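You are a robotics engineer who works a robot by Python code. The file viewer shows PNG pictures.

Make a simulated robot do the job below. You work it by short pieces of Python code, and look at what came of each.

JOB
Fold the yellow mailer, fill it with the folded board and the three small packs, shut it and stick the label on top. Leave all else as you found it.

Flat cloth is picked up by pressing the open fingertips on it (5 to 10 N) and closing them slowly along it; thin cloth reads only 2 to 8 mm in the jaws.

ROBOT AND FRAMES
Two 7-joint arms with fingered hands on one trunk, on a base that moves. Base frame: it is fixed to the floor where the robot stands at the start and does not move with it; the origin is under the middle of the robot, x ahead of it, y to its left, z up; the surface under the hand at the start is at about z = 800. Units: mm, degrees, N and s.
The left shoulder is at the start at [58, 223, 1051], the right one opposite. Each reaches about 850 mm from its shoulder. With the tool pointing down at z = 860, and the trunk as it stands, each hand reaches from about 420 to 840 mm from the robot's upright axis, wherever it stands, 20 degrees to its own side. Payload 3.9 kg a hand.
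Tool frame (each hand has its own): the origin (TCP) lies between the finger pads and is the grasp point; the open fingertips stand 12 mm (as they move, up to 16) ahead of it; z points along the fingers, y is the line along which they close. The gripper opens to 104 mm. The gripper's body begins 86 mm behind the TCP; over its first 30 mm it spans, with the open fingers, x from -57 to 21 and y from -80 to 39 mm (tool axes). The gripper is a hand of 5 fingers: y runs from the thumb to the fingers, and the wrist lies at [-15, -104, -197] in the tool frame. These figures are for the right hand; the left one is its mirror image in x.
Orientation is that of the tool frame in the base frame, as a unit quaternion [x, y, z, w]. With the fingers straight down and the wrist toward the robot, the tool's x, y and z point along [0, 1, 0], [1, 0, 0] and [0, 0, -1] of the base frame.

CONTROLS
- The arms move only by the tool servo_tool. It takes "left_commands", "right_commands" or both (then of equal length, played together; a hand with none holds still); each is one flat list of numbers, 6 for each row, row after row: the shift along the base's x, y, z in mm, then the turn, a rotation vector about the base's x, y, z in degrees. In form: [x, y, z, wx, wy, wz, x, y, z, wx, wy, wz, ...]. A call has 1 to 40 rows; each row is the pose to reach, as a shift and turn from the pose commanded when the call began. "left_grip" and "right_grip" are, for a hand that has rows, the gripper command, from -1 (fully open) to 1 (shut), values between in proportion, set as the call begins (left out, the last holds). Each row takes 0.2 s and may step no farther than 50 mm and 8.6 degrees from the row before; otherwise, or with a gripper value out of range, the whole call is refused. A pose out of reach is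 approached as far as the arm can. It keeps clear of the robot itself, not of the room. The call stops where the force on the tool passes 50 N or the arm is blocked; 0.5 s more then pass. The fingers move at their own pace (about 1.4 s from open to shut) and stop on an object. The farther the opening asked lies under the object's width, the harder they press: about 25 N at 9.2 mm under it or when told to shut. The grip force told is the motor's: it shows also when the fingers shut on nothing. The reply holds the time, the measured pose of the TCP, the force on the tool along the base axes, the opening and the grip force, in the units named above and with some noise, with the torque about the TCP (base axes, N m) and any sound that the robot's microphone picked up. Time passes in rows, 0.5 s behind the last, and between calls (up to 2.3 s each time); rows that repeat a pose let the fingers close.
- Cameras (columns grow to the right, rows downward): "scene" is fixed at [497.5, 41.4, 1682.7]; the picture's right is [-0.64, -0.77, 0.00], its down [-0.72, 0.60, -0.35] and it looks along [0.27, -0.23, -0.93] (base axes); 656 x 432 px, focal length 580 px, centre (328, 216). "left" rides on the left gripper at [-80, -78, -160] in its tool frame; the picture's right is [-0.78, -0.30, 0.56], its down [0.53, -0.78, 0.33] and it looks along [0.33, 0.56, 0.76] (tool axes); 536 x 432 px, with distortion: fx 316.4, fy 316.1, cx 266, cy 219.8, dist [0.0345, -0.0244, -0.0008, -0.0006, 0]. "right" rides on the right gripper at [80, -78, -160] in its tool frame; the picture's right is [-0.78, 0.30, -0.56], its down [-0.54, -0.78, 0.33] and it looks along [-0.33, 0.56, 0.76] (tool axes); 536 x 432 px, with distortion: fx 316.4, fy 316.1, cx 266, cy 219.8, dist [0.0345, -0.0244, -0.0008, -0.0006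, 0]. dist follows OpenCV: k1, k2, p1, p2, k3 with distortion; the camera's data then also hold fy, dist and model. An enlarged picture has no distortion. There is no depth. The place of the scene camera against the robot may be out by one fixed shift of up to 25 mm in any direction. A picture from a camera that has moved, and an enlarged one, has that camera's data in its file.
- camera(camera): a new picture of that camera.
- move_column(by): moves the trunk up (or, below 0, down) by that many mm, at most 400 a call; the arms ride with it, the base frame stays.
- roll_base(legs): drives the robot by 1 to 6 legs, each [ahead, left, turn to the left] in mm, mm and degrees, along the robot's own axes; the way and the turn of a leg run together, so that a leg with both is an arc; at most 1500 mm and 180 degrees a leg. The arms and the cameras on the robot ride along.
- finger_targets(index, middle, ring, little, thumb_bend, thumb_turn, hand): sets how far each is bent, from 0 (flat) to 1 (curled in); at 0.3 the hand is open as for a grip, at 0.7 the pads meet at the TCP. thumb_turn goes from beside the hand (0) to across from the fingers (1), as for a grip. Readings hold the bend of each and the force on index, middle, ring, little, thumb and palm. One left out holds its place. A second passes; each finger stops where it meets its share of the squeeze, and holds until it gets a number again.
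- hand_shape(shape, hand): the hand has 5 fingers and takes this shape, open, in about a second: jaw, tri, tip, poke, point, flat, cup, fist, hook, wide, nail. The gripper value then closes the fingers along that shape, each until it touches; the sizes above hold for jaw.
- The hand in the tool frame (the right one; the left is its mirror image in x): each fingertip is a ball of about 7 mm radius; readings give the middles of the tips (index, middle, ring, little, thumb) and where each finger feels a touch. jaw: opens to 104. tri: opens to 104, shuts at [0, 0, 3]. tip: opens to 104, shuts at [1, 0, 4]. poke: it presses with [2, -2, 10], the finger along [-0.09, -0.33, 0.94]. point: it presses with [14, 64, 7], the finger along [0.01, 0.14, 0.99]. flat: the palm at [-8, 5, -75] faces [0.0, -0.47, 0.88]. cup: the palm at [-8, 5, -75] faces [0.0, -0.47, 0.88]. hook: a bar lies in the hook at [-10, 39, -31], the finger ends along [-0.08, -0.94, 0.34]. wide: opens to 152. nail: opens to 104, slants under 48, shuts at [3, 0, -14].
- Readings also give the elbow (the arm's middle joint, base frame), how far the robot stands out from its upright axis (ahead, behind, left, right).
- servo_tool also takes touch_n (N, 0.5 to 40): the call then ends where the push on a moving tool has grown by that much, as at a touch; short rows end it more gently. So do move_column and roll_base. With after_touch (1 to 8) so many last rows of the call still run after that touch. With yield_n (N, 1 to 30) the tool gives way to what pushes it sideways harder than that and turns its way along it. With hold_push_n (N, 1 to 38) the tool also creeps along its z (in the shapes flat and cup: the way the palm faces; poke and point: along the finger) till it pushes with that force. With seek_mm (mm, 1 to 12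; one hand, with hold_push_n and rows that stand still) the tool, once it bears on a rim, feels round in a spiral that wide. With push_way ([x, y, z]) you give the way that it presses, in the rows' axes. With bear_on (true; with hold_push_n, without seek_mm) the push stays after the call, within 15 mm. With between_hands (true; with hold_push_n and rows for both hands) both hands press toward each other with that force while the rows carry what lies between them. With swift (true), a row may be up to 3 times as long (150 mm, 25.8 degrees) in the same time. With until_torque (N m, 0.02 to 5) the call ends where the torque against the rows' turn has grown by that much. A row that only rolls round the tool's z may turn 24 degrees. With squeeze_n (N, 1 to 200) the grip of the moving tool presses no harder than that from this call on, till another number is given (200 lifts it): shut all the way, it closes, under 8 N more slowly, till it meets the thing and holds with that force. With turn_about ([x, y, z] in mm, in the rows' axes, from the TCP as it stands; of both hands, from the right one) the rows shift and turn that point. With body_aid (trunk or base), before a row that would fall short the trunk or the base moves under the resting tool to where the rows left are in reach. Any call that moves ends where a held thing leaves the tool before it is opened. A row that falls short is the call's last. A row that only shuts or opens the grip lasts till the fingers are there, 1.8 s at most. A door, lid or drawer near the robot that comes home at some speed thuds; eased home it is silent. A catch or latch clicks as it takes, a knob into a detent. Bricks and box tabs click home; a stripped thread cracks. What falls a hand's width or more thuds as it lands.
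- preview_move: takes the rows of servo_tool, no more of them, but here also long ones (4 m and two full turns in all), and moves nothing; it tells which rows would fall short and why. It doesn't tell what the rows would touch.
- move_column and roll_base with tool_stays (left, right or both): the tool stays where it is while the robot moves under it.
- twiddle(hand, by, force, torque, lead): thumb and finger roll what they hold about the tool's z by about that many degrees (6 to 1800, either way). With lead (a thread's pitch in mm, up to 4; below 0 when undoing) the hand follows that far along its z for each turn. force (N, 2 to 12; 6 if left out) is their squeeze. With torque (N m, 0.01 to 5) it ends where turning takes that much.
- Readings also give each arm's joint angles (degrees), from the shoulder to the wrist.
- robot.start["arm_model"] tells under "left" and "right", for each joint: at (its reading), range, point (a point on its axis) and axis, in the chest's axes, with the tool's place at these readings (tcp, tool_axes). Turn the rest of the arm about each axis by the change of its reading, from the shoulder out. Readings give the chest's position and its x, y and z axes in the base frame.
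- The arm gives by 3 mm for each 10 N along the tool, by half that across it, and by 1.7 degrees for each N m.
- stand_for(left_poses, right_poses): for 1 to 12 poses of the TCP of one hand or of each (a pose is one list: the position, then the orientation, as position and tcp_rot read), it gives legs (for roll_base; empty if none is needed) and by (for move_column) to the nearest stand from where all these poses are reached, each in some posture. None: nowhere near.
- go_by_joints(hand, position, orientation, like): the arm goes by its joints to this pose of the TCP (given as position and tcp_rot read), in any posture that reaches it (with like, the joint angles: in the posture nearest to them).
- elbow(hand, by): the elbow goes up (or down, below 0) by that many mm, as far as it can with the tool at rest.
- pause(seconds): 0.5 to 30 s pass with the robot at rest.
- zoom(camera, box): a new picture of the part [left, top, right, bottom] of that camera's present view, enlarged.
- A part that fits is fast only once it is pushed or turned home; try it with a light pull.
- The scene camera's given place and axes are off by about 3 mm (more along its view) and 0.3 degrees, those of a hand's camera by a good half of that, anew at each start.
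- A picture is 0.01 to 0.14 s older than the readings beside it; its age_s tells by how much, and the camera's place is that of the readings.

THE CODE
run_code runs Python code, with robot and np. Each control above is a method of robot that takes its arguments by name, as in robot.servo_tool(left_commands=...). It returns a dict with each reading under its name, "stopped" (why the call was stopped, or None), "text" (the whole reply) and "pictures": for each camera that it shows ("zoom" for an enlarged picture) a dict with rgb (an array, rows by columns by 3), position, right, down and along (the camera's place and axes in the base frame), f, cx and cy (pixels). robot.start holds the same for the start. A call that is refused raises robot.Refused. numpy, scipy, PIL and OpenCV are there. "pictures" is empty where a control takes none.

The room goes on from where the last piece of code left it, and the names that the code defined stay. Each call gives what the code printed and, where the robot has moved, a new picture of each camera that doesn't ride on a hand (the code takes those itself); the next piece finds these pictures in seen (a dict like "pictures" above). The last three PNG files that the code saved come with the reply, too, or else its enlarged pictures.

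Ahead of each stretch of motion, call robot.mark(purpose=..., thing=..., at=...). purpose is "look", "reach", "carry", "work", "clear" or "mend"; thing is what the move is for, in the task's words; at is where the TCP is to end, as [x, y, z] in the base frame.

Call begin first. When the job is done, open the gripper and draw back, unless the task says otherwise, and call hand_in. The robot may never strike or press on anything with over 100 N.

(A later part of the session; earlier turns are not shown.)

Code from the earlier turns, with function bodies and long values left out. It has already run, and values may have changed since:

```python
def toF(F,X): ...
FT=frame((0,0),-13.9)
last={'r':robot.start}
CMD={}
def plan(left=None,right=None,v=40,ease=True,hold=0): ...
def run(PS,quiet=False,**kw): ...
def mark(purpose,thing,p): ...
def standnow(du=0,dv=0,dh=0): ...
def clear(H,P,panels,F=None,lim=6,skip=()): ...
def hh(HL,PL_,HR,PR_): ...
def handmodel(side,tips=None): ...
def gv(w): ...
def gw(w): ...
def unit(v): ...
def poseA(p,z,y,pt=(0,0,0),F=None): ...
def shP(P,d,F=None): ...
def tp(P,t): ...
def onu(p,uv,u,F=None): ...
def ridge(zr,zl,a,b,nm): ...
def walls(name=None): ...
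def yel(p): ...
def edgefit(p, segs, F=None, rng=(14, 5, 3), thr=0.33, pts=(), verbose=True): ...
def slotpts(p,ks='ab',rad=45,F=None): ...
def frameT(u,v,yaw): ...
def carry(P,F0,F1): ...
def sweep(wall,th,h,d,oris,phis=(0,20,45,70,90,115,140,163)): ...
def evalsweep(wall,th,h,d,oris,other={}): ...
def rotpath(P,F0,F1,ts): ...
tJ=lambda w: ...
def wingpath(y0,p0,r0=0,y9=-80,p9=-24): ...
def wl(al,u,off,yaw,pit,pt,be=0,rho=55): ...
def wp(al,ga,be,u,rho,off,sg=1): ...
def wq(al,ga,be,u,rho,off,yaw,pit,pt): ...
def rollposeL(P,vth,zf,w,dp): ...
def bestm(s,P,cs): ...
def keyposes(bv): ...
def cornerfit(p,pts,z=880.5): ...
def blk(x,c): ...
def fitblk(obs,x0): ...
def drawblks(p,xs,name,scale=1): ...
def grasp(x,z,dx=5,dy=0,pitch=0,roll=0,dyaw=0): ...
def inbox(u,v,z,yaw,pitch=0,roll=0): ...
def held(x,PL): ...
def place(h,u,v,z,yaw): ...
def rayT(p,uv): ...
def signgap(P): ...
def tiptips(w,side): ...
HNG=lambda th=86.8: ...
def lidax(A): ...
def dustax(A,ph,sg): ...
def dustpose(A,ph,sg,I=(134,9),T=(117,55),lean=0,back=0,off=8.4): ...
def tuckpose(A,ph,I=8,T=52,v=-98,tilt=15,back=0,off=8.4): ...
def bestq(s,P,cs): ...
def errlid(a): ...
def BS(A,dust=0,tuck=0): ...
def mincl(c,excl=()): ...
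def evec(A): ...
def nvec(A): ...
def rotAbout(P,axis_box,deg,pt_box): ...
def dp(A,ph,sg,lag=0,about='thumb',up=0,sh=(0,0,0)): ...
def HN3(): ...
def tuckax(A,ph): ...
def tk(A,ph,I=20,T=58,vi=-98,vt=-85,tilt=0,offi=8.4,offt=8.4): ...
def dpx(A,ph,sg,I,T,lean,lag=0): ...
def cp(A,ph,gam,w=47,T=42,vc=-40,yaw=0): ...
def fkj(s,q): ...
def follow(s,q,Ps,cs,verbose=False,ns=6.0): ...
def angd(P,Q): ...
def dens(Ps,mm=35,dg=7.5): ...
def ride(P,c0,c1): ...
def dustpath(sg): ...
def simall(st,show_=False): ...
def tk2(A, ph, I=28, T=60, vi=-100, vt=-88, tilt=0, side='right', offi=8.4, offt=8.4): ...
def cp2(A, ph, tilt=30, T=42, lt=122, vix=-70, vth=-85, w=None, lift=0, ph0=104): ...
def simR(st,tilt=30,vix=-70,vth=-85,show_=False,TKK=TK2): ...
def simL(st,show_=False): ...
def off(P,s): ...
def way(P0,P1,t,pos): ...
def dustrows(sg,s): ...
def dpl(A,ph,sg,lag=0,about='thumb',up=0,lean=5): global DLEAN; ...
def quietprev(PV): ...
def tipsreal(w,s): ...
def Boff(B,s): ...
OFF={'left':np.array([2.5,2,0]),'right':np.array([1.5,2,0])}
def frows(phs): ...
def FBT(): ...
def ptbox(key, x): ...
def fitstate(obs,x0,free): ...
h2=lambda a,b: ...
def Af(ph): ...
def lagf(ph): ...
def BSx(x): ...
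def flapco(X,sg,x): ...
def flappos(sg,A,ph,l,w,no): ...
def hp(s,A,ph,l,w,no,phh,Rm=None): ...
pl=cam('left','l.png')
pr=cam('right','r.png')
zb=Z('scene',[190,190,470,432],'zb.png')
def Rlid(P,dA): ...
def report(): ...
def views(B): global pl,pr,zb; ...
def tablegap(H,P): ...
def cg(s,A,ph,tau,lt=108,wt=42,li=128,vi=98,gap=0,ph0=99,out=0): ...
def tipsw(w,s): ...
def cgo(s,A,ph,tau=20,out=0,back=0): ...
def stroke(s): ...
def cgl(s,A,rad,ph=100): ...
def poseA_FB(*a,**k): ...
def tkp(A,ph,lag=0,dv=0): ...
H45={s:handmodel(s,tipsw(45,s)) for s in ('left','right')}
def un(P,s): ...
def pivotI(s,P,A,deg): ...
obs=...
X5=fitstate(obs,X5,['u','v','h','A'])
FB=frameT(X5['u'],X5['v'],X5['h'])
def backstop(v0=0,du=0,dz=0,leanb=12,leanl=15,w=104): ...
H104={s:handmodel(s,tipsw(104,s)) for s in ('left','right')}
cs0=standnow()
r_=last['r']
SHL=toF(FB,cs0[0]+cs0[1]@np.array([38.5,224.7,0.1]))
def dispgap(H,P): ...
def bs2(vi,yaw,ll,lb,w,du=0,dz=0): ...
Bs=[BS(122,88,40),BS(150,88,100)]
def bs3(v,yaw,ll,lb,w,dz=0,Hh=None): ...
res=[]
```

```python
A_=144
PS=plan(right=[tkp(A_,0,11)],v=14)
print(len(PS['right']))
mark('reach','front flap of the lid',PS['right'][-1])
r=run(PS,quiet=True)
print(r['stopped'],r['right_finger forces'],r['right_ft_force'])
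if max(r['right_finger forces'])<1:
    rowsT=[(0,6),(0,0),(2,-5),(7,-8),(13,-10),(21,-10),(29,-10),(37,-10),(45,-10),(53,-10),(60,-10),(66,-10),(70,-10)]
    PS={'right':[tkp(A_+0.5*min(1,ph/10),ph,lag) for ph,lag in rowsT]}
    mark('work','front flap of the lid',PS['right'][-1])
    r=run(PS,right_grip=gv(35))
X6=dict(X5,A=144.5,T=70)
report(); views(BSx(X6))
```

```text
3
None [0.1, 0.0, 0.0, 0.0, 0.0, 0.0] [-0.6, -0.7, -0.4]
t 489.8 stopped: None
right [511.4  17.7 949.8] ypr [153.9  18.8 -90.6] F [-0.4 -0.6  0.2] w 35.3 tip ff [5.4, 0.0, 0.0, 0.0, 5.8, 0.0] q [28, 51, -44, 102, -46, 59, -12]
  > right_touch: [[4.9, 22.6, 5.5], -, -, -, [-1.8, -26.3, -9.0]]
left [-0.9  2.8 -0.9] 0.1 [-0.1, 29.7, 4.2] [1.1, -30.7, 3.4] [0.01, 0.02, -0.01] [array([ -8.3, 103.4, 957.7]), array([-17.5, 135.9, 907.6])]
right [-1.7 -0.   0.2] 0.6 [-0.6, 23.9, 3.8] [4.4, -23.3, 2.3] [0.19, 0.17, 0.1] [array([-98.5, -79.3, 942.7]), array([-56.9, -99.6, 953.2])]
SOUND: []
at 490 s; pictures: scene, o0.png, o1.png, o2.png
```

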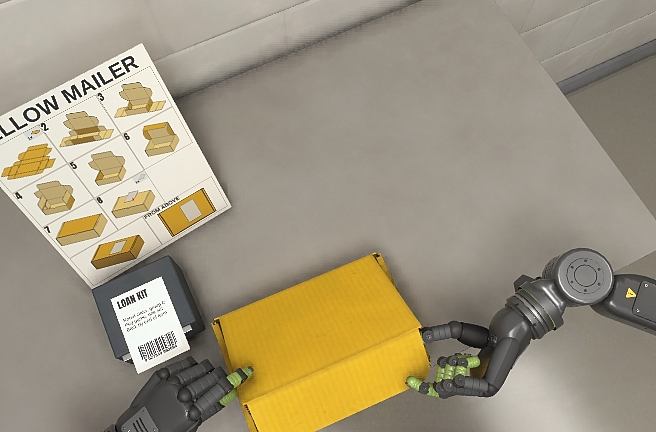

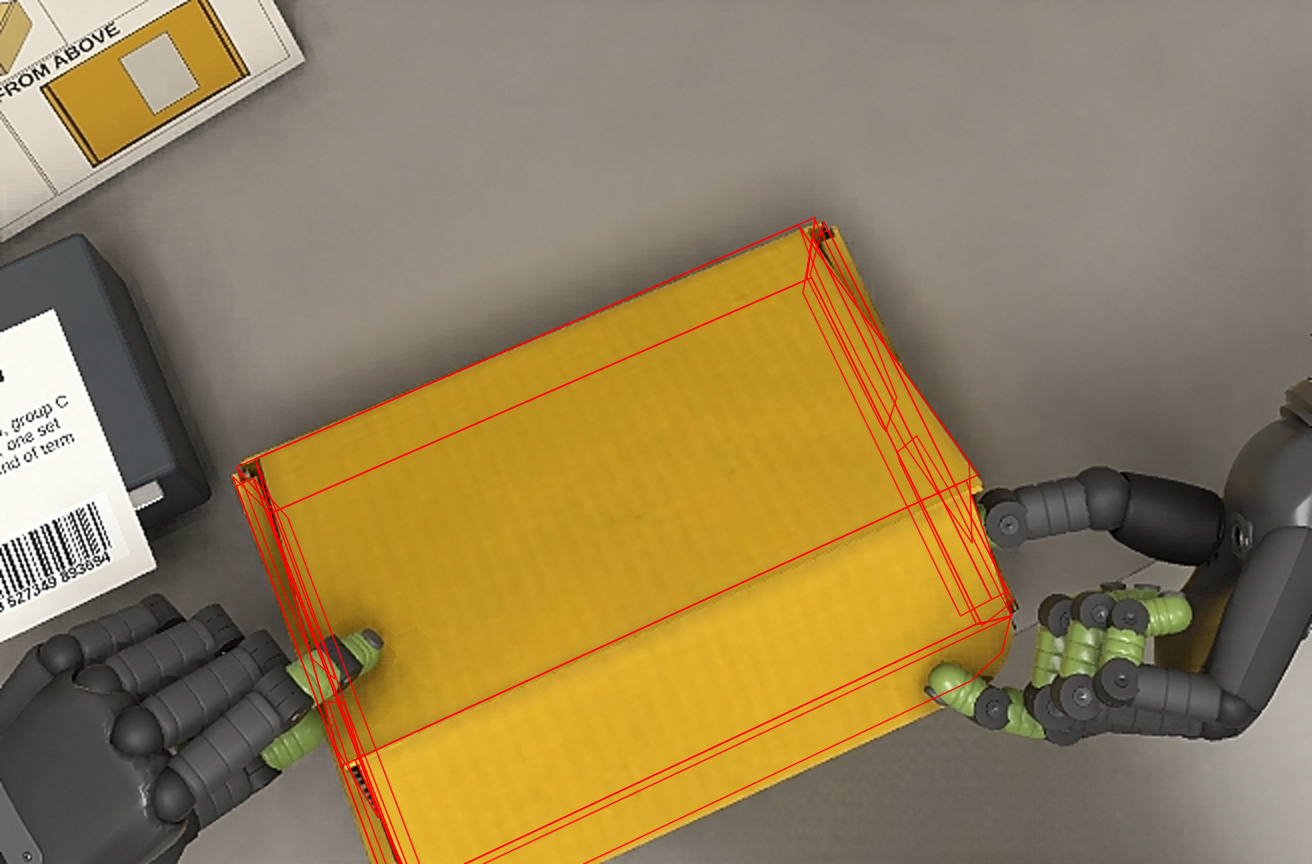

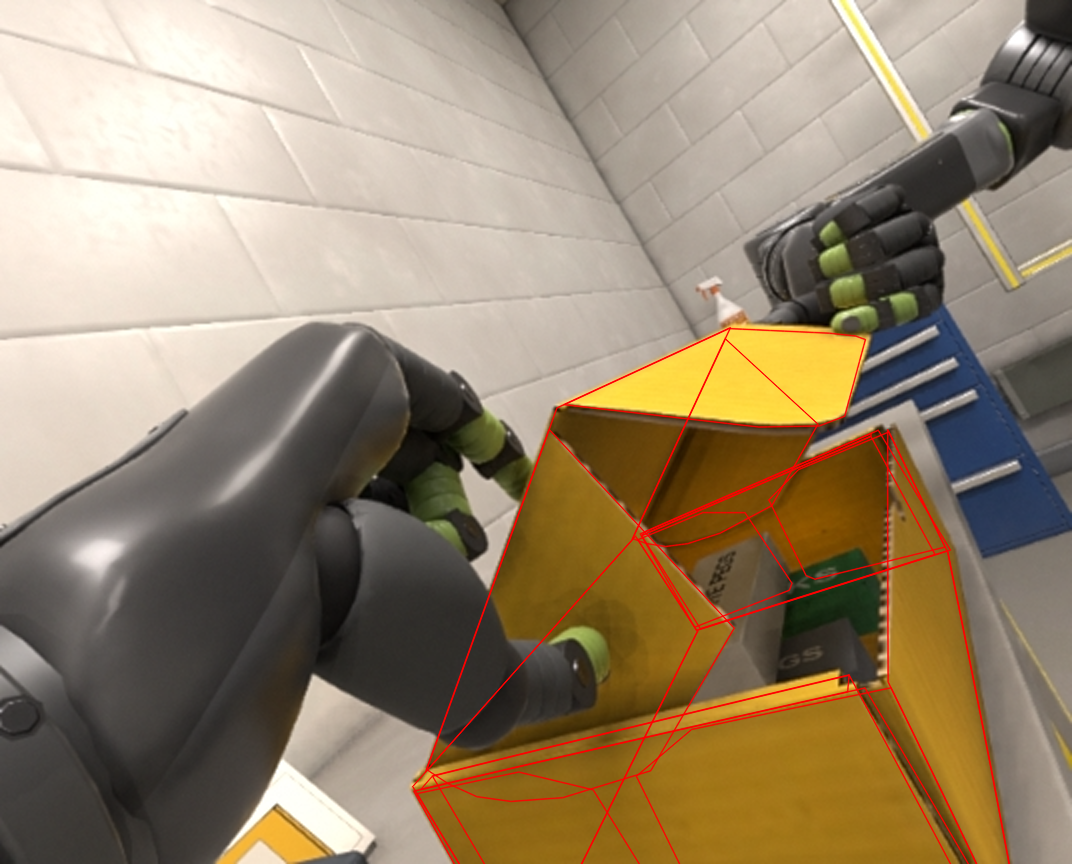

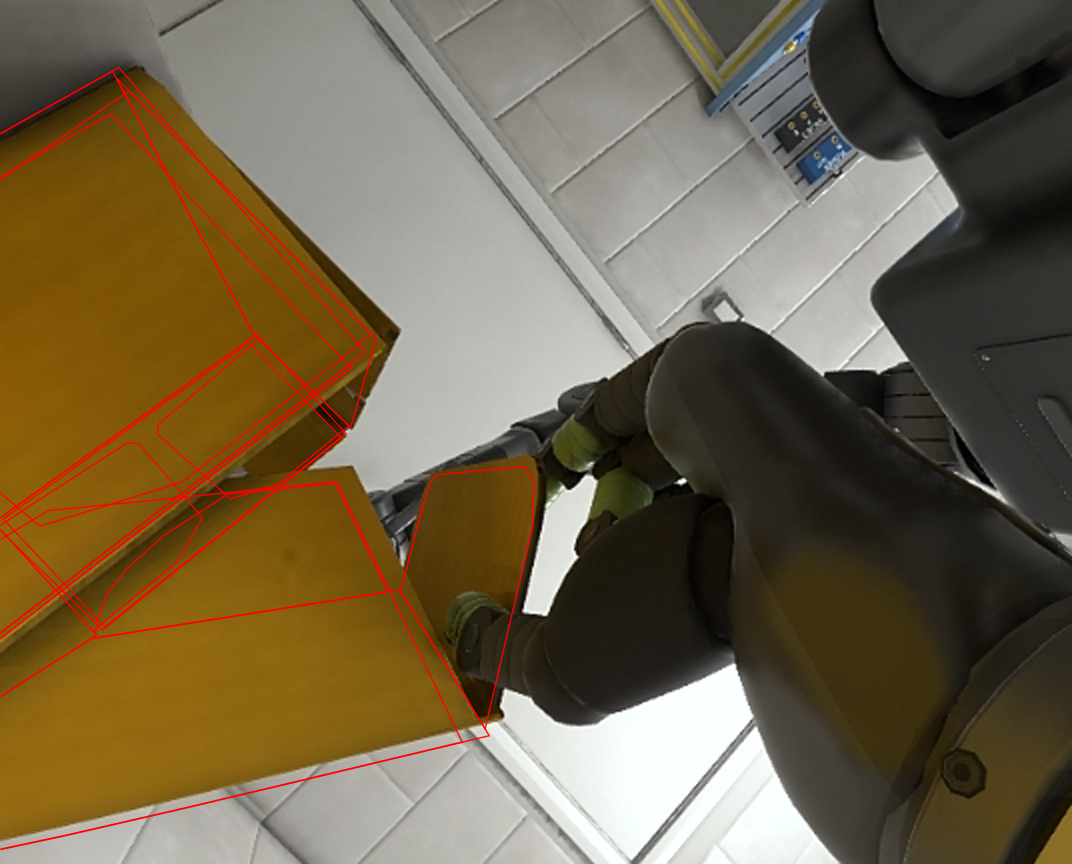

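```python
print(r['left_finger forces'])
obs=[(zb,None,('lid',159,-116.7),h2(982,488)),(zb,None,('lid',159,116.7),h2(341,767)),(zb,None,('fix',(82,-128,880.5)),h2(838,230)),(zb,None,('fix',(82,128,880.5)),h2(232,479)),
     (pl,'left',('lid',159,116.7),h2(553,408)),(pl,'left',('lid',159,-116.7),h2(730,326)),(pl,'left',('dust',1,128,68),h2(731,622)),(pl,'left',('fix',(82,128,880.5)),h2(412,785)),
     (pl,'left',('tuck',71.5,-90),h2(868,340)),(pl,'left',('tuck',71.5,90),h2(843,418)),
     (pr,'right',('dust',-1,128,68),h2(354,467)),(pr,'right',('lid',159,-116.7),h2(501,716)),(pr,'right',('fix',(-87,-120,878)),h2(399,332))]
X6=fitstate(obs,X6,['u','v','h','A','T']); print({k:round(float(v),1) for k,v in X6.items()})
FBprev=FB; FB=frameT(X6['u'],X6['v'],X6['h'])
CP=dict(T=45,lt=120,vix=-40,vth=-55,ph0=101)
def cpo(A,ph,tilt=35,lift=0,gap=0):
    P,w=cp2(A,ph,tilt,**CP); O,wd,ni=tuckax(A,ph)
    return shP(P,OFF['right']-gap*ni-lift*nvec(A),FB)
_,WQ=cp2(144,101,35,**CP); print('open',WQ)
HQ=handmodel('right',tipsw(WQ,'right')); H4=handmodel('left',tipsw(4,'left'))
for tilt in (25,35,45):
    for A,ph in ((144,42),(144,101),(163,99)):
        P=cpo(A,ph,tilt); print(tilt,A,ph,clear(HQ,un(P,'right'),BS(A,88,ph),F=FB,lim=8),np.round(tp(P,(-15,-104,-197))),np.round(tp(P,(85,-87,-171))))
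for args in [(0,0,15,10),(0,15,15,10),(10,15,25,12),(0,0,30,15)]:
    Bk,who,at=bs3(*args,4,-6,H4); Bk=shP(Bk,OFF['left'],FB)
    print(args,who,at,round(np.linalg.norm(tp(Bk,(15,-104,-197))-SHL)),clear(H4,un(Bk,'left'),BS(144,88,42),F=FB,lim=10),[hh(H4,Bk,HQ,cpo(A,ph)) for A,ph in ((144,42),(144,101),(163,99))],dispgap(H4,Bk),quietprev({'left':[Bk]}))
```

```text
[0.0, 0.0, 0.0, 0.0, 0.0, 0.0]
[[-0.2, -0.7], [-1.0, -0.2], [-1.5, -0.2], [0.5, -0.7], [0.3, -0.8], [3.3, -2.5], [0.4, 0.6], [0.8, 0.5], [1.6, -0.8], [0.1, 1.3], [0.4, 1.0], [0.1, 1.7], [-2.8, -0.2]]
{'u': 590.8, 'v': 107.4, 'h': -2.9, 'A': 144.2, 'L': 88.0, 'R': 88.0, 'T': 72.2}
open 53.224480012215636
25 144 42 {'index1-tuck': 6, 'index2-tuck': 0, 'index3-tuck': 0} [ -28. -239. 1102.] [ -15. -254.  999.]
25 144 101 {'index3-tuck': 0, 'middle2-lid': 2, 'middle2-tuck': -4, 'middle3-lid': 1, 'middle3-tuck': -4, 'ring2-lid': 5, 'ring2-tuck': 5, 'ring3-lid': 5, 'ring3-tuck': 5, 'thenar-dustR': 2, 'thenar-lid': 2, 'thumb1-dustR': 5, 'thumb1-lid': 4, 'thumb2-lid': 1} [  -9. -239. 1061.] [   4. -254.  958.]
25 163 99 {'index2-front': -2, 'index3-front': -5, 'index3-tuck': 0, 'middle2-lid': 3, 'middle2-tuck': -3, 'middle3-lid': 2, 'middle3-tuck': -3, 'ring2-lid': 6, 'ring2-tuck': 6, 'ring3-lid': 7, 'ring3-tuck': 7, 'thenar-dustR': 2, 'thenar-lid': 2, 'thenar-tuck': 8, 'thumb1-dustR': 5, 'thumb1-lid': 4, 'thumb2-lid': 1} [ -64. -239. 1020.] [ -19. -254.  927.]
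35 144 42 {'index2-tuck': 3, 'index3-tuck': 0} [ -33. -220. 1131.] [ -25. -251. 1031.]
35 144 101 {'index3-tuck': 0, 'middle2-lid': 0, 'middle2-tuck': -2, 'middle3-lid': 1, 'middle3-tuck': -2, 'thenar-lid': 7, 'thumb1-lid': 7, 'thumb2-lid': 1} [ -14. -220. 1090.] [  -6. -251.  990.]
35 163 99 {'index2-front': 0, 'index3-front': -5, 'index3-tuck': 0, 'middle2-lid': 1, 'middle2-tuck': -1, 'middle3-lid': 2, 'middle3-tuck': 0, 'thenar-lid': 7, 'thumb1-lid': 7, 'thumb2-lid': 1} [ -78. -220. 1046.] [ -39. -251.  954.]
45 144 42 {'index2-tuck': 5, 'index3-tuck': 0} [ -36. -196. 1156.] [ -34. -243. 1063.]
45 144 101 {'index3-tuck': 0, 'middle2-lid': 0, 'middle2-tuck': -1, 'middle3-lid': 0, 'middle3-tuck': 0, 'thumb2-lid': 1} [ -17. -196. 1115.] [ -15. -243. 1022.]
45 163 99 {'index2-front': 2, 'index3-front': -4, 'index3-tuck': 0, 'middle2-lid': 1, 'middle2-tuck': 1, 'middle3-lid': 2, 'middle3-tuck': 1, 'thumb2-lid': 1} [ -89. -196. 1069.] [ -57. -243.  981.]
(0, 0, 15, 10) thumb2 [ 95.   4. 882.] 564 {'thumb1-back': 4, 'thumb1-lid': 3, 'thumb2-back': 0, 'thumb2-lid': 0} [(78, 'cam', 'thumb2'), (94, 'cam', 'thumb1'), (117, 'thenar', 'thumb2')] (80, 'little1') every row is in reach
(0, 15, 15, 10) thumb2 [ 94.  12. 885.] 569 {'thumb1-back': 2, 'thumb1-lid': 2, 'thumb2-back': 0, 'thumb2-lid': 0} [(73, 'cam', 'thumb2'), (94, 'cam', 'thumb2'), (122, 'thenar', 'thumb2')] (83, 'little1') every row is in reach
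(10, 15, 25, 12) thumb2 [ 95.  26. 883.] 575 {'thumb1-back': 1, 'thumb1-lid': 1, 'thumb2-back': 0, 'thumb2-lid': 0} [(104, 'cam', 'thumb2'), (120, 'cam', 'thumb2'), (136, 'thenar', 'thumb2')] (58, 'palm') every row is in reach
(0, 0, 30, 15) thumb2 [ 95.  10. 881.] 574 {'thumb1-back': 3, 'thumb1-lid': 3, 'thumb2-back': 0, 'thumb2-lid': 0} [(111, 'cam', 'thumb2'), (115, 'thenar', 'thumb2'), (128, 'thumb1', 'thumb2')] (58, 'palm') every row is in reach
at 490 s; pictures: scene
```

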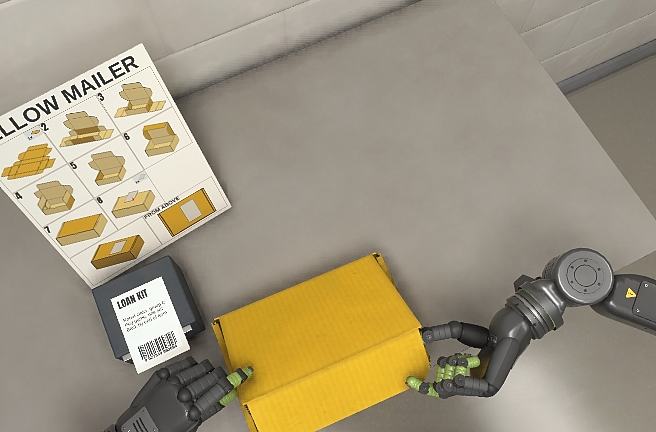

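```python
res=[]
for T in (34,38,42):
    for lt in (126,133,140):
        for dv in (0,15):
            for tilt in (35,45,55):
                C=dict(T=T,lt=lt,vix=-35,vth=-35-dv,ph0=101)
                P,w=cp2(160,101,tilt,**C); Hh=handmodel('right',tipsw(w,'right'))
                c=clear(Hh,P,BS(160,88,101),F=FB,lim=12)
                m=mincl(c,('index3-tuck','thumb2-lid','thumb2-tuck','index3-front','index2-front'))
                res.append((m[0],m[1],T,lt,dv,tilt,round(w),c.get('index3-front'),c.get('index2-front')))
res.sort(reverse=True)
for x in res[:22]: print(x)
```

```text
(99, '', 42, 140, 0, 55, 40, 5, 6)
(99, '', 38, 140, 0, 55, 36, 9, 9)
(99, '', 34, 140, 0, 55, 33, None, None)
(11, 'thumb1-lid', 34, 140, 15, 55, 35, None, None)
(11, 'middle2-lid', 42, 140, 0, 45, 40, 4, 4)
(11, 'middle2-lid', 34, 140, 0, 45, 33, 12, 11)
(10, 'thumb1-lid', 38, 140, 15, 55, 39, 9, 9)
(10, 'middle2-lid', 38, 140, 0, 45, 36, 8, 7)
(9, 'thumb1-lid', 42, 140, 15, 55, 42, 5, 5)
(9, 'middle2-lid', 42, 133, 15, 55, 44, 6, 7)
(9, 'middle2-lid', 38, 133, 15, 55, 41, 10, 11)
(9, 'middle2-lid', 34, 133, 15, 55, 39, None, None)
(8, 'thumb1-lid', 38, 140, 15, 45, 39, 7, 7)
(8, 'thumb1-lid', 34, 140, 15, 45, 35, 11, 10)
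(8, 'middle2-tuck', 42, 133, 15, 45, 44, 5, 5)
(8, 'middle2-lid', 42, 140, 0, 35, 40, 2, 2)
(8, 'middle2-lid', 42, 133, 0, 55, 43, 7, 8)
(8, 'middle2-lid', 38, 133, 15, 45, 41, 9, 9)
(8, 'middle2-lid', 38, 133, 0, 55, 39, 11, 11)
(8, 'middle2-lid', 34, 133, 0, 55, 36, None, None)
(7, 'thumb1-lid', 42, 140, 15, 45, 42, 3, 3)
(7, 'middle2-lid', 38, 140, 0, 35, 36, 6, 6)
at 490 s; pictures: none, as the robot has not moved
```

```python
CP=dict(T=40,lt=135,vix=-35,vth=-45,ph0=101)
def cpo(A,ph,tilt=50,lift=0,gap=0):
    P,w=cp2(A,ph,tilt,**CP); O,wd,ni=tuckax(A,ph)
    return shP(P,OFF['right']-gap*ni-lift*nvec(A),FB)
_,WQ=cp2(144,101,50,**CP); print('open',WQ)
HQ=handmodel('right',tipsw(WQ,'right'))
def ysh(P,d): return (P[0]+P[1][:,1]*d,P[1])
U=[ysh(tkp(144,ph,lag),2.5) for ph,lag in ((68,-8),(62,-6),(56,-4),(50,-2),(44,0),(40,3))]
Ux=shP(U[-1],(0,-34,2),FB)
Pre=cpo(144,42,gap=12); Cn=cpo(144,50)
Wm=way(Ux,Pre,0.5,(toF(FB,Ux[0])+toF(FB,Pre[0]))/2+np.array([0,-28,14]))
keep=dict(CMD); CMD['right']=U[-1]
PRs=plan(right=[Ux,Wm,Pre,Cn],v=22,ease=True)['right']; CMD.update(keep)
PS={'right':U+PRs}
print(len(PS['right']),np.round(toF(FB,U[0][0])-toF(FB,CMD['right'][0]),1),angd(U[0],CMD['right']))
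for i,P in enumerate(PS['right'][4:]): print(i+4,clear(HQ,un(P,'right'),BS(144,88,42),F=FB,lim=7))
print(quietprev(PS))
```

```text
open 40.974451689565534
26 [-6.8  2.4  2.1] 4.613814844738578
4 {'index3-tuck': 0, 'thumb2-tuck': 1}
5 {'index3-tuck': 6, 'thumb2-tuck': 0}
6 {'index3-tuck': 6, 'thumb2-tuck': 1}
7 {'index3-tuck': 7, 'thumb2-tuck': 6}
8 {}
9 {}
10 {}
11 {}
12 {}
13 {}
14 {}
15 {}
16 {}
17 {}
18 {}
19 {}
20 {}
21 {}
22 {}
23 {}
24 {'index2-tuck': 6, 'index3-tuck': 4}
25 {'index2-tuck': -3, 'index3-tuck': -5}
every row is in reach
at 490 s; pictures: scene
```

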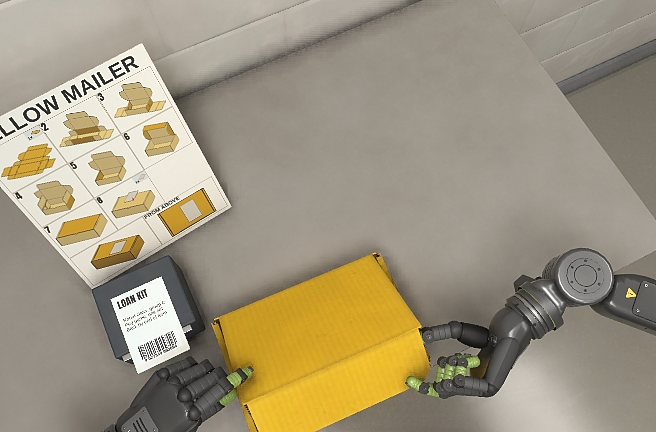

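```python
Oc=tuckax(144.2,0)[0]+OFF['right']
def unrot(d,lag):
    P=rotAbout(CMD['right'],(0,-1,0),-d,Oc); t=tiptips(35,'right')
    P=rotAbout(P,(0,-1,0),-lag,tp(P,(t[0]+t[4])/2)); return ysh(P,2.5)
U=[unrot(d,l) for d,l in ((3,2),(9,4),(15,6),(21,8),(27,10),(31,12))]
Ux=shP(U[-1],(0,-34,2),FB)
Wm=way(Ux,Pre,0.5,(toF(FB,Ux[0])+toF(FB,Pre[0]))/2+np.array([0,-26,12]))
keep=dict(CMD); CMD['right']=U[-1]
PRs=plan(right=[Ux,Wm,Pre,Cn],v=26,ease=True)['right']; CMD.update(keep)
PS={'right':U+PRs}
print(len(PS['right']),angd(Ux,Pre))
for i,P in enumerate(PS['right'][:10]): print(i,clear(HQ,un(P,'right'),BS(144,88,[69,63,57,51,45,42,42,42,42,42][i]),F=FB,lim=7))
mark('reach','front flap of the lid',PS['right'][-1])
r=run(PS,right_grip=gv(WQ))
X7=dict(X6,T=50)
report(); views(BSx(X7)); print(r['left_finger forces'])
```

```text
23 55.59179827014429
0 {'index2-tuck': 4, 'index3-tuck': -3, 'thumb2-dustR': 2, 'thumb2-tuck': 0}
1 {'index2-tuck': 5, 'index3-tuck': -2, 'thumb2-dustR': 3, 'thumb2-tuck': 1}
2 {'index2-tuck': 6, 'index3-tuck': -1, 'thumb2-dustR': 5, 'thumb2-tuck': 1}
3 {'index2-tuck': 7, 'index3-tuck': 0, 'thumb2-dustR': 6, 'thumb2-tuck': 2}
4 {'index3-tuck': 1, 'thumb2-tuck': 3}
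5 {'index3-tuck': 3, 'thumb2-tuck': 3}
6 {'index3-tuck': 3, 'thumb2-tuck': 4}
7 {'index3-tuck': 4}
8 {'index3-tuck': 7}
9 {}
t 495.0 stopped: None
right [526.9  71.  989. ] ypr [165.5  26.8 -44.9] F [-0.9 -0.   2.3] w 40.1 tip ff [2.4, 0.0, 0.0, 0.0, 0.0, 0.0] q [68, 41, -67, 111, -83, 69, 57]
  > right_touch: [[2.4, 29.7, 12.3], -, -, -, -]
left [-0.5  2.6 -1.9] 0.3 [0.1, 28.4, 4.5] [1.1, -30.7, 3.4] [0.03, 0.03, 0.0] [array([ -6.9, 103.5, 955.4]), array([-16.7, 135.4, 906.6])]
right [-1.9  0.3  1.5] 0.4 [0.1, 27.7, 4.3] [0.1, -28.7, 3.0] [0.01, 0.05, 0.01] [array([-84.3, -31.9, 973.7]), array([ -35.6,  -42.8, 1000. ])]
SOUND: []
[0.0, 0.0, 0.0, 0.0, 0.0, 0.1]
at 495 s; pictures: scene, o0.png, o1.png, o2.png
```

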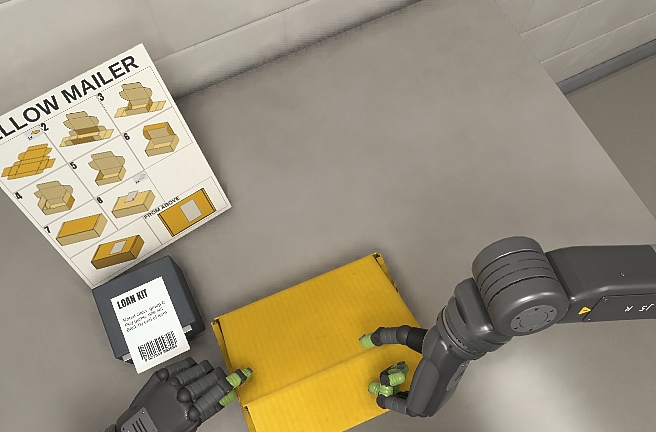

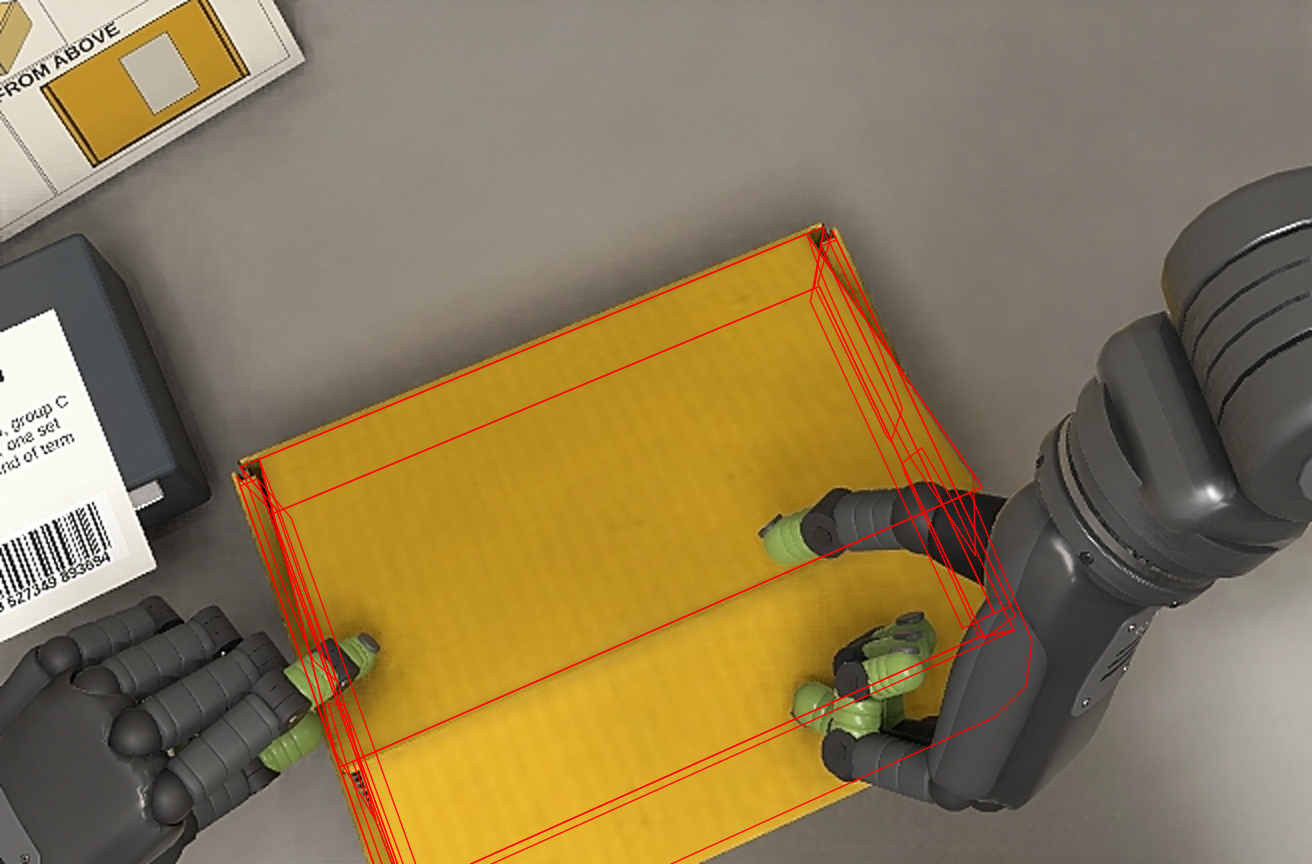

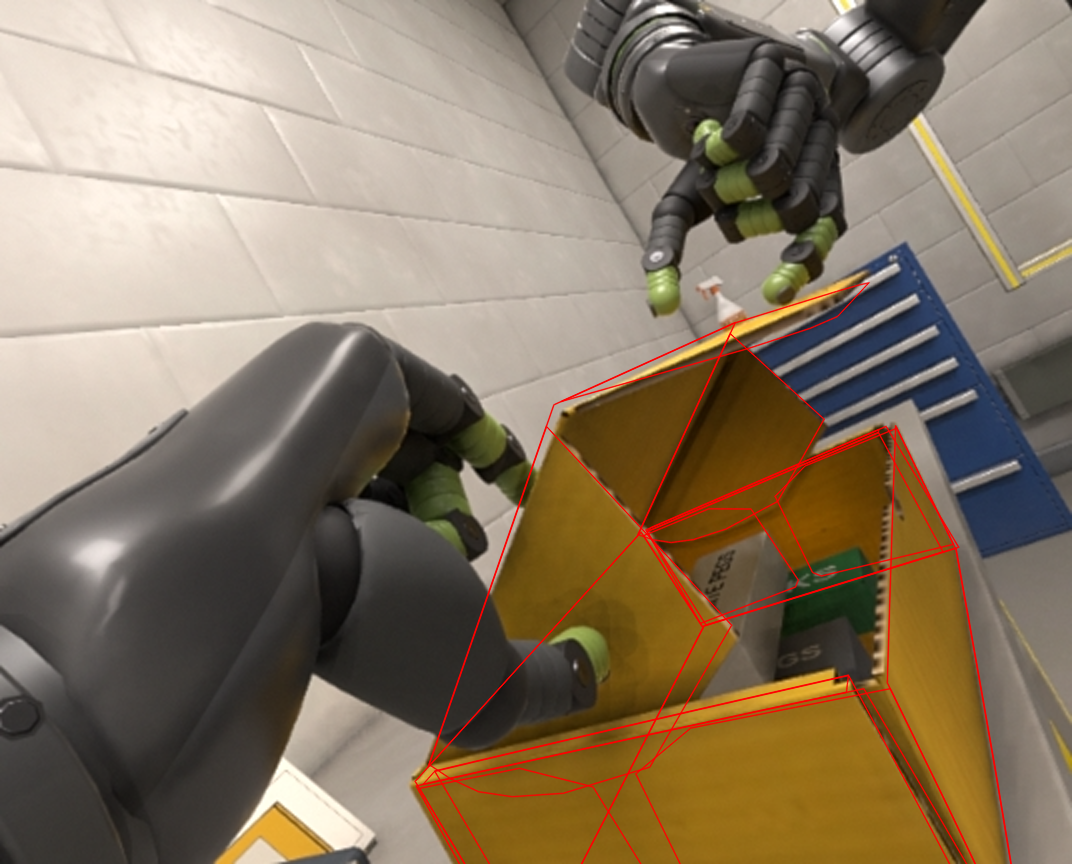

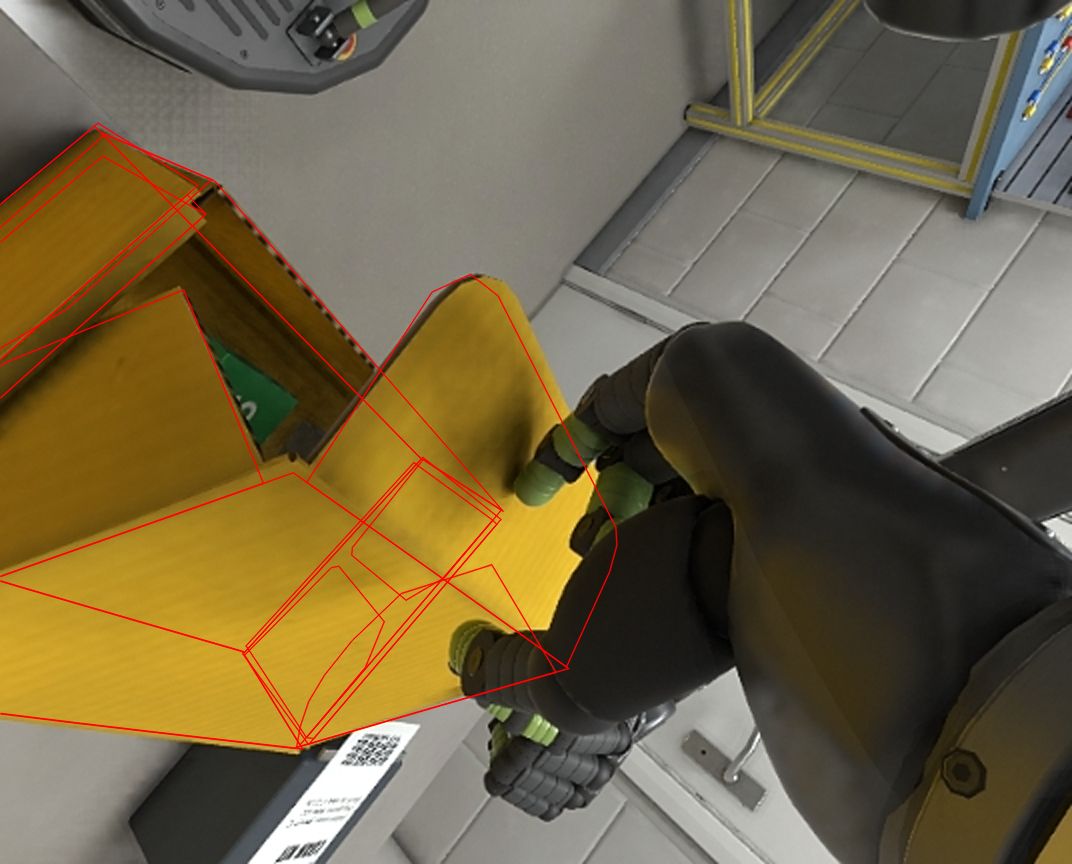

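```python
Bk,who,at=bs3(-5,0,28,15,4,-8,H4); print(who,at); Bk=shP(Bk,OFF['left']+np.array([1.5,0,0]),FB)
L1=way(CMD['left'],Bk,0.25,toF(FB,CMD['left'][0])+np.array([22,22,42]))
L2=way(CMD['left'],Bk,0.7,(85,80,965))
Wl=[L1,L2,shP(Bk,(10,8,45),FB),shP(Bk,(4,0,8),FB),Bk]
PLs=plan(left=Wl,v=30); n=len(PLs['left']); print(n,angd(CMD['left'],Bk))
Bq=BS(145.5,88,44)
for i,P in enumerate(PLs['left']):
    Hh=H45['left'] if i<5 else H4
    print(i,np.round(toF(FB,P[0])),clear(Hh,un(P,'left'),Bq,F=FB,lim=10),hh(Hh,P,HQ,CMD['right'])[0],dispgap(Hh,P),signgap(P)[0])
print(quietprev(PLs))
```

```text
thumb2 [ 94.   6. 885.]
22 87.1815409931558
Traceback (most recent call last):
  File "code276", line 10, in <module>
    print(i,np.round(toF(FB,P[0])),clear(Hh,un(P,'left'),Bq,F=FB,lim=10),hh(Hh,P,HQ,CMD['right'])[0],dispgap(Hh,P),signgap(P)[0])
                                                                                                                   ~~~~~~~^^^
  File "code205", line 13, in signgap
    d=np.linalg.norm(W-Q,axis=1)-r_; i=d.argmin(); return round(d[i]),str(N_[i])
      ~~~~~~~~~~~~~~~~~~~~~~~~~~^~~
TypeError: unsupported operand type(s) for -: 'float' and 'dict'
at 495 s; pictures: none, as the robot has not moved
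```

```python
def signgap2(H,P):
    nm,pts,rad=H; X=toF(FT,P[0]+pts@P[1].T)
    d=np.linalg.norm(np.maximum(np.maximum(np.array((815,130,800))-X,X-np.array((1000,420,1200))),0),axis=1)-rad
    return round(d.min())
for i,P in enumerate(PLs['left']):
    Hh=H45['left'] if i<5 else H4
    print(i,np.round(toF(FB,P[0])),clear(Hh,un(P,'left'),Bq,F=FB,lim=10),hh(Hh,P,HQ,CMD['right'])[0],dispgap(Hh,P),signgap2(Hh,P))
print(quietprev(PLs))
```

```text
0 [-11. 123. 941.] {'index3-lid': 9, 'thumb2-dustL': 8} 139 (78, 'little2') 180
1 [ -9. 127. 949.] {} 142 (81, 'thumb2') 177
2 [ -6. 131. 957.] {} 146 (84, 'thumb2') 174
3 [ -2. 135. 966.] {} 150 (87, 'thumb2') 170
4 [  3. 138. 974.] {} 155 (91, 'thumb2') 165
5 [  8. 141. 978.] {} 166 (98, 'thumb2') 160
6 [ 15. 142. 978.] {} 169 (95, 'thumb2') 153
7 [ 25. 138. 977.] {} 170 (92, 'thumb2') 144
8 [ 36. 131. 976.] {} 170 (90, 'thumb2') 133
9 [ 49. 121. 974.] {} 167 (90, 'thumb2') 121
10 [ 61. 109. 972.] {} 165 (93, 'thumb2') 110
11 [ 73.  95. 969.] {} 161 (94, 'little1') 99
12 [ 83.  83. 966.] {} 156 (91, 'little1') 89
13 [ 92.  69. 961.] {} 150 (89, 'little1') 80
14 [102.  52. 952.] {} 145 (86, 'little1') 70
15 [111.  35. 941.] {} 142 (86, 'little1') 60
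16 [118.  21. 929.] {} 141 (86, 'little1') 53
17 [122.  12. 916.] {} 141 (85, 'little1') 47
18 [123.   7. 903.] {} 139 (81, 'little1') 46
19 [121.   3. 886.] {} 127 (75, 'little1') 48
20 [117.   1. 872.] {'thumb2-back': 8, 'thumb2-lid': 8} 116 (69, 'palm') 52
21 [113.   1. 864.] {'thumb1-back': 3, 'thumb1-lid': 3, 'thumb2-back': 2, 'thumb2-lid': 2} 109 (64, 'palm') 56
left hand would fall short: row 18, 19, 20, 21, 22 (row 18: joint 3, 7 at its end (1 is at the shoulder); short by 7.0 mm and 2.0 degrees; another posture of the arm reaches the last pose; with body_aid the robot looks for a place from which the rows are in reach)
at 495 s; pictures: scene
```

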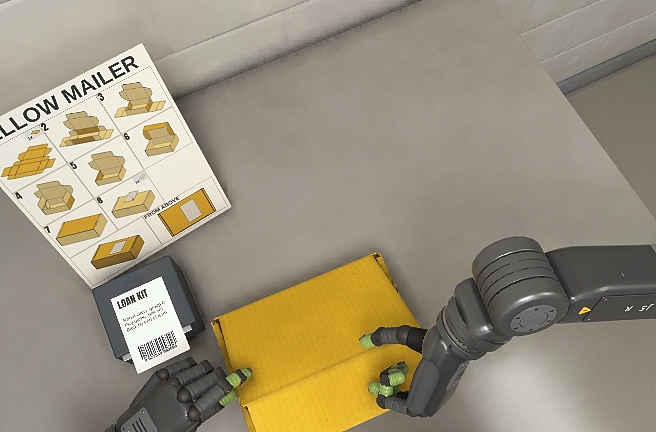

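```python
def bspath(args,v=30):
    Bk,who,at=bs3(*args,4,-8,H4); Bk=shP(Bk,OFF['left']+np.array([1.5,0,0]),FB)
    L1=way(CMD['left'],Bk,0.25,toF(FB,CMD['left'][0])+np.array([22,22,42]))
    L2=way(CMD['left'],Bk,0.7,(80,80,958))
    return plan(left=[L1,L2,shP(Bk,(6,8,42),FB),shP(Bk,(3,0,8),FB),Bk],v=v),who,at
for args in [(0,20,30,8),(0,30,30,5),(0,15,40,12),(0,0,45,15),(5,30,40,5),(5,40,30,0),(0,10,35,8)]:
    PLs,who,at=bspath(args); Bk=PLs['left'][-1]
    print(args,who,at,len(PLs['left']),round(np.linalg.norm(tp(Bk,(15,-104,-197))-SHL)),clear(H4,un(Bk,'left'),Bq,F=FB,lim=10),dispgap(H4,Bk),quietprev(PLs)[:150])
```

```text
(0, 20, 30, 8) thumb1 [ 96.  21. 882.] 18 575 {'thumb1-back': 2, 'thumb1-lid': 2, 'thumb2-back': 2, 'thumb2-lid': 2} (54, 'palm') every row is in reach
(0, 30, 30, 5) thumb1 [ 96.  28. 883.] 17 579 {'thumb1-back': 2, 'thumb1-lid': 2, 'thumb2-back': 3, 'thumb2-lid': 3} (51, 'palm') every row is in reach
(0, 15, 40, 12) thumb1 [ 96.  23. 881.] 18 585 {'thumb1-back': 2, 'thumb1-lid': 2, 'thumb2-back': 2, 'thumb2-lid': 2} (35, 'palm') every row is in reach
(0, 0, 45, 15) thumb1 [ 96.  21. 884.] 21 583 {'thumb1-back': 2, 'thumb1-lid': 2, 'thumb2-back': 2, 'thumb2-lid': 2} (31, 'palm') every row is in reach
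(5, 30, 40, 5) thumb1 [ 96.  39. 883.] 16 586 {'thenar-lid': 10, 'thumb1-back': 2, 'thumb1-lid': 2, 'thumb2-back': 4, 'thumb2-lid': 5} (26, 'palm') every row is in reach
(5, 40, 30, 0) thumb1 [ 96.  39. 883.] 15 582 {'thumb1-back': 2, 'thumb1-lid': 2, 'thumb2-back': 5, 'thumb2-lid': 6} (44, 'palm') every row is in reach
(0, 10, 35, 8) thumb1 [ 96.  19. 883.] 19 570 {'thumb1-back': 2, 'thumb1-lid': 2, 'thumb2-back': 2, 'thumb2-lid': 2} (47, 'palm') every row is in reach
at 495 s; pictures: scene
```

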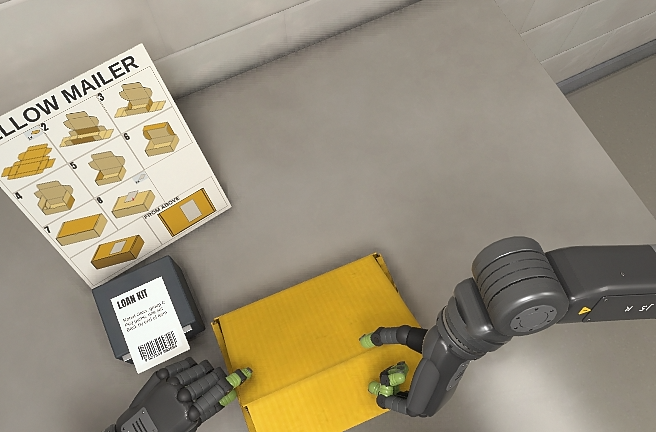

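```python
PLs,who,at=bspath((-42,18,30,7)); Bk=PLs['left'][-1]; print(who,at,len(PLs['left']),round(np.linalg.norm(tp(Bk,(15,-104,-197))-SHL)))
ok=True
for i,P in enumerate(PLs['left']):
    Hh=H45['left'] if i<4 else H4
    c=clear(Hh,un(P,'left'),Bq,F=FB,lim=10); g=hh(Hh,P,HQ,CMD['right'])[0]
    print(i,np.round(toF(FB,P[0])),c,g,dispgap(Hh,P)[0],signgap2(Hh,P))
    if g<25 or min(list(c.values())+[9])<0: ok=False
print([hh(H4,Bk,HQ,cpo(A,101)) for A in (145,160)])
t=quietprev(PLs); print(t)
if ok and t.startswith('every'):
    mark('reach','back wall of the mailer',Bk)
    r=run({'left':PLs['left'][:4]},quiet=True)
    r=run({'left':PLs['left'][4:]},left_grip=gv(1))
    report(); views(Bq); print(r['right_finger forces'])
```

```text
thumb1 [ 96. -22. 882.] 20 575
0 [-10. 123. 943.] {'index3-lid': 10, 'thumb2-dustL': 9} 139 79 179
1 [ -8. 128. 951.] {} 143 82 176
2 [ -4. 133. 962.] {} 148 84 172
3 [  1. 137. 971.] {} 153 88 167
4 [  7. 140. 978.] {} 165 98 161
5 [ 15. 142. 978.] {} 169 95 153
6 [ 25. 138. 976.] {} 169 91 143
7 [ 38. 129. 974.] {} 167 87 131
8 [ 52. 116. 970.] {} 165 87 118
9 [ 65. 101. 965.] {} 161 90 106
10 [ 77.  85. 960.] {} 158 88 95
11 [ 87.  67. 954.] {} 150 85 86
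12 [ 98.  42. 945.] {} 140 88 77
13 [110.  16. 935.] {} 127 96 66
14 [118.  -6. 924.] {} 116 106 58
15 [124. -21. 912.] {} 106 110 52
16 [126. -28. 900.] {} 98 107 50
17 [125. -32. 884.] {} 85 98 51
18 [123. -34. 870.] {'thumb1-back': 8, 'thumb1-lid': 8, 'thumb2-back': 9, 'thumb2-lid': 9} 75 90 54
19 [120. -35. 862.] {'thumb1-back': 2, 'thumb1-lid': 2, 'thumb2-back': 2, 'thumb2-lid': 2} 68 85 57
[(80, 'cam', 'thumb2'), (112, 'cam', 'thumb1')]
every row is in reach
t 500.0 stopped: None
left [709.2  66.8 860.1] ypr [-19.5  -2.7 -30.5] F [ 0.5 -0.6  0.3] w 0.0 tip ff [0.0, 0.1, 0.1, 0.0, 0.1, 0.0] q [88, 9, -127, 57, -22, 13, 166]
  > right_touch: [[3.3, 30.1, 11.4], -, -, -, -]
left [ 0.3 -0.  -1.4] 0.2 [-1.9, 4.4, 3.8] [1.1, -6.1, 3.5] [-0.01, 0.03, 0.03] [array([123.6, -39.2, 858. ]), array([114.4, -33.6, 856.2])]
right [-1.4 -1.4  0.9] 0.4 [0.0, 27.9, 4.1] [0.1, -28.7, 3.0] [0.04, 0.06, -0.04] [array([-84.1, -33.6, 973.2]), array([-35.1, -44.6, 999.4])]
SOUND: []
[1.9, 0.0, 0.0, 0.0, 0.0, 0.0]
at 500 s; pictures: scene, o0.png, o1.png, o2.png
```

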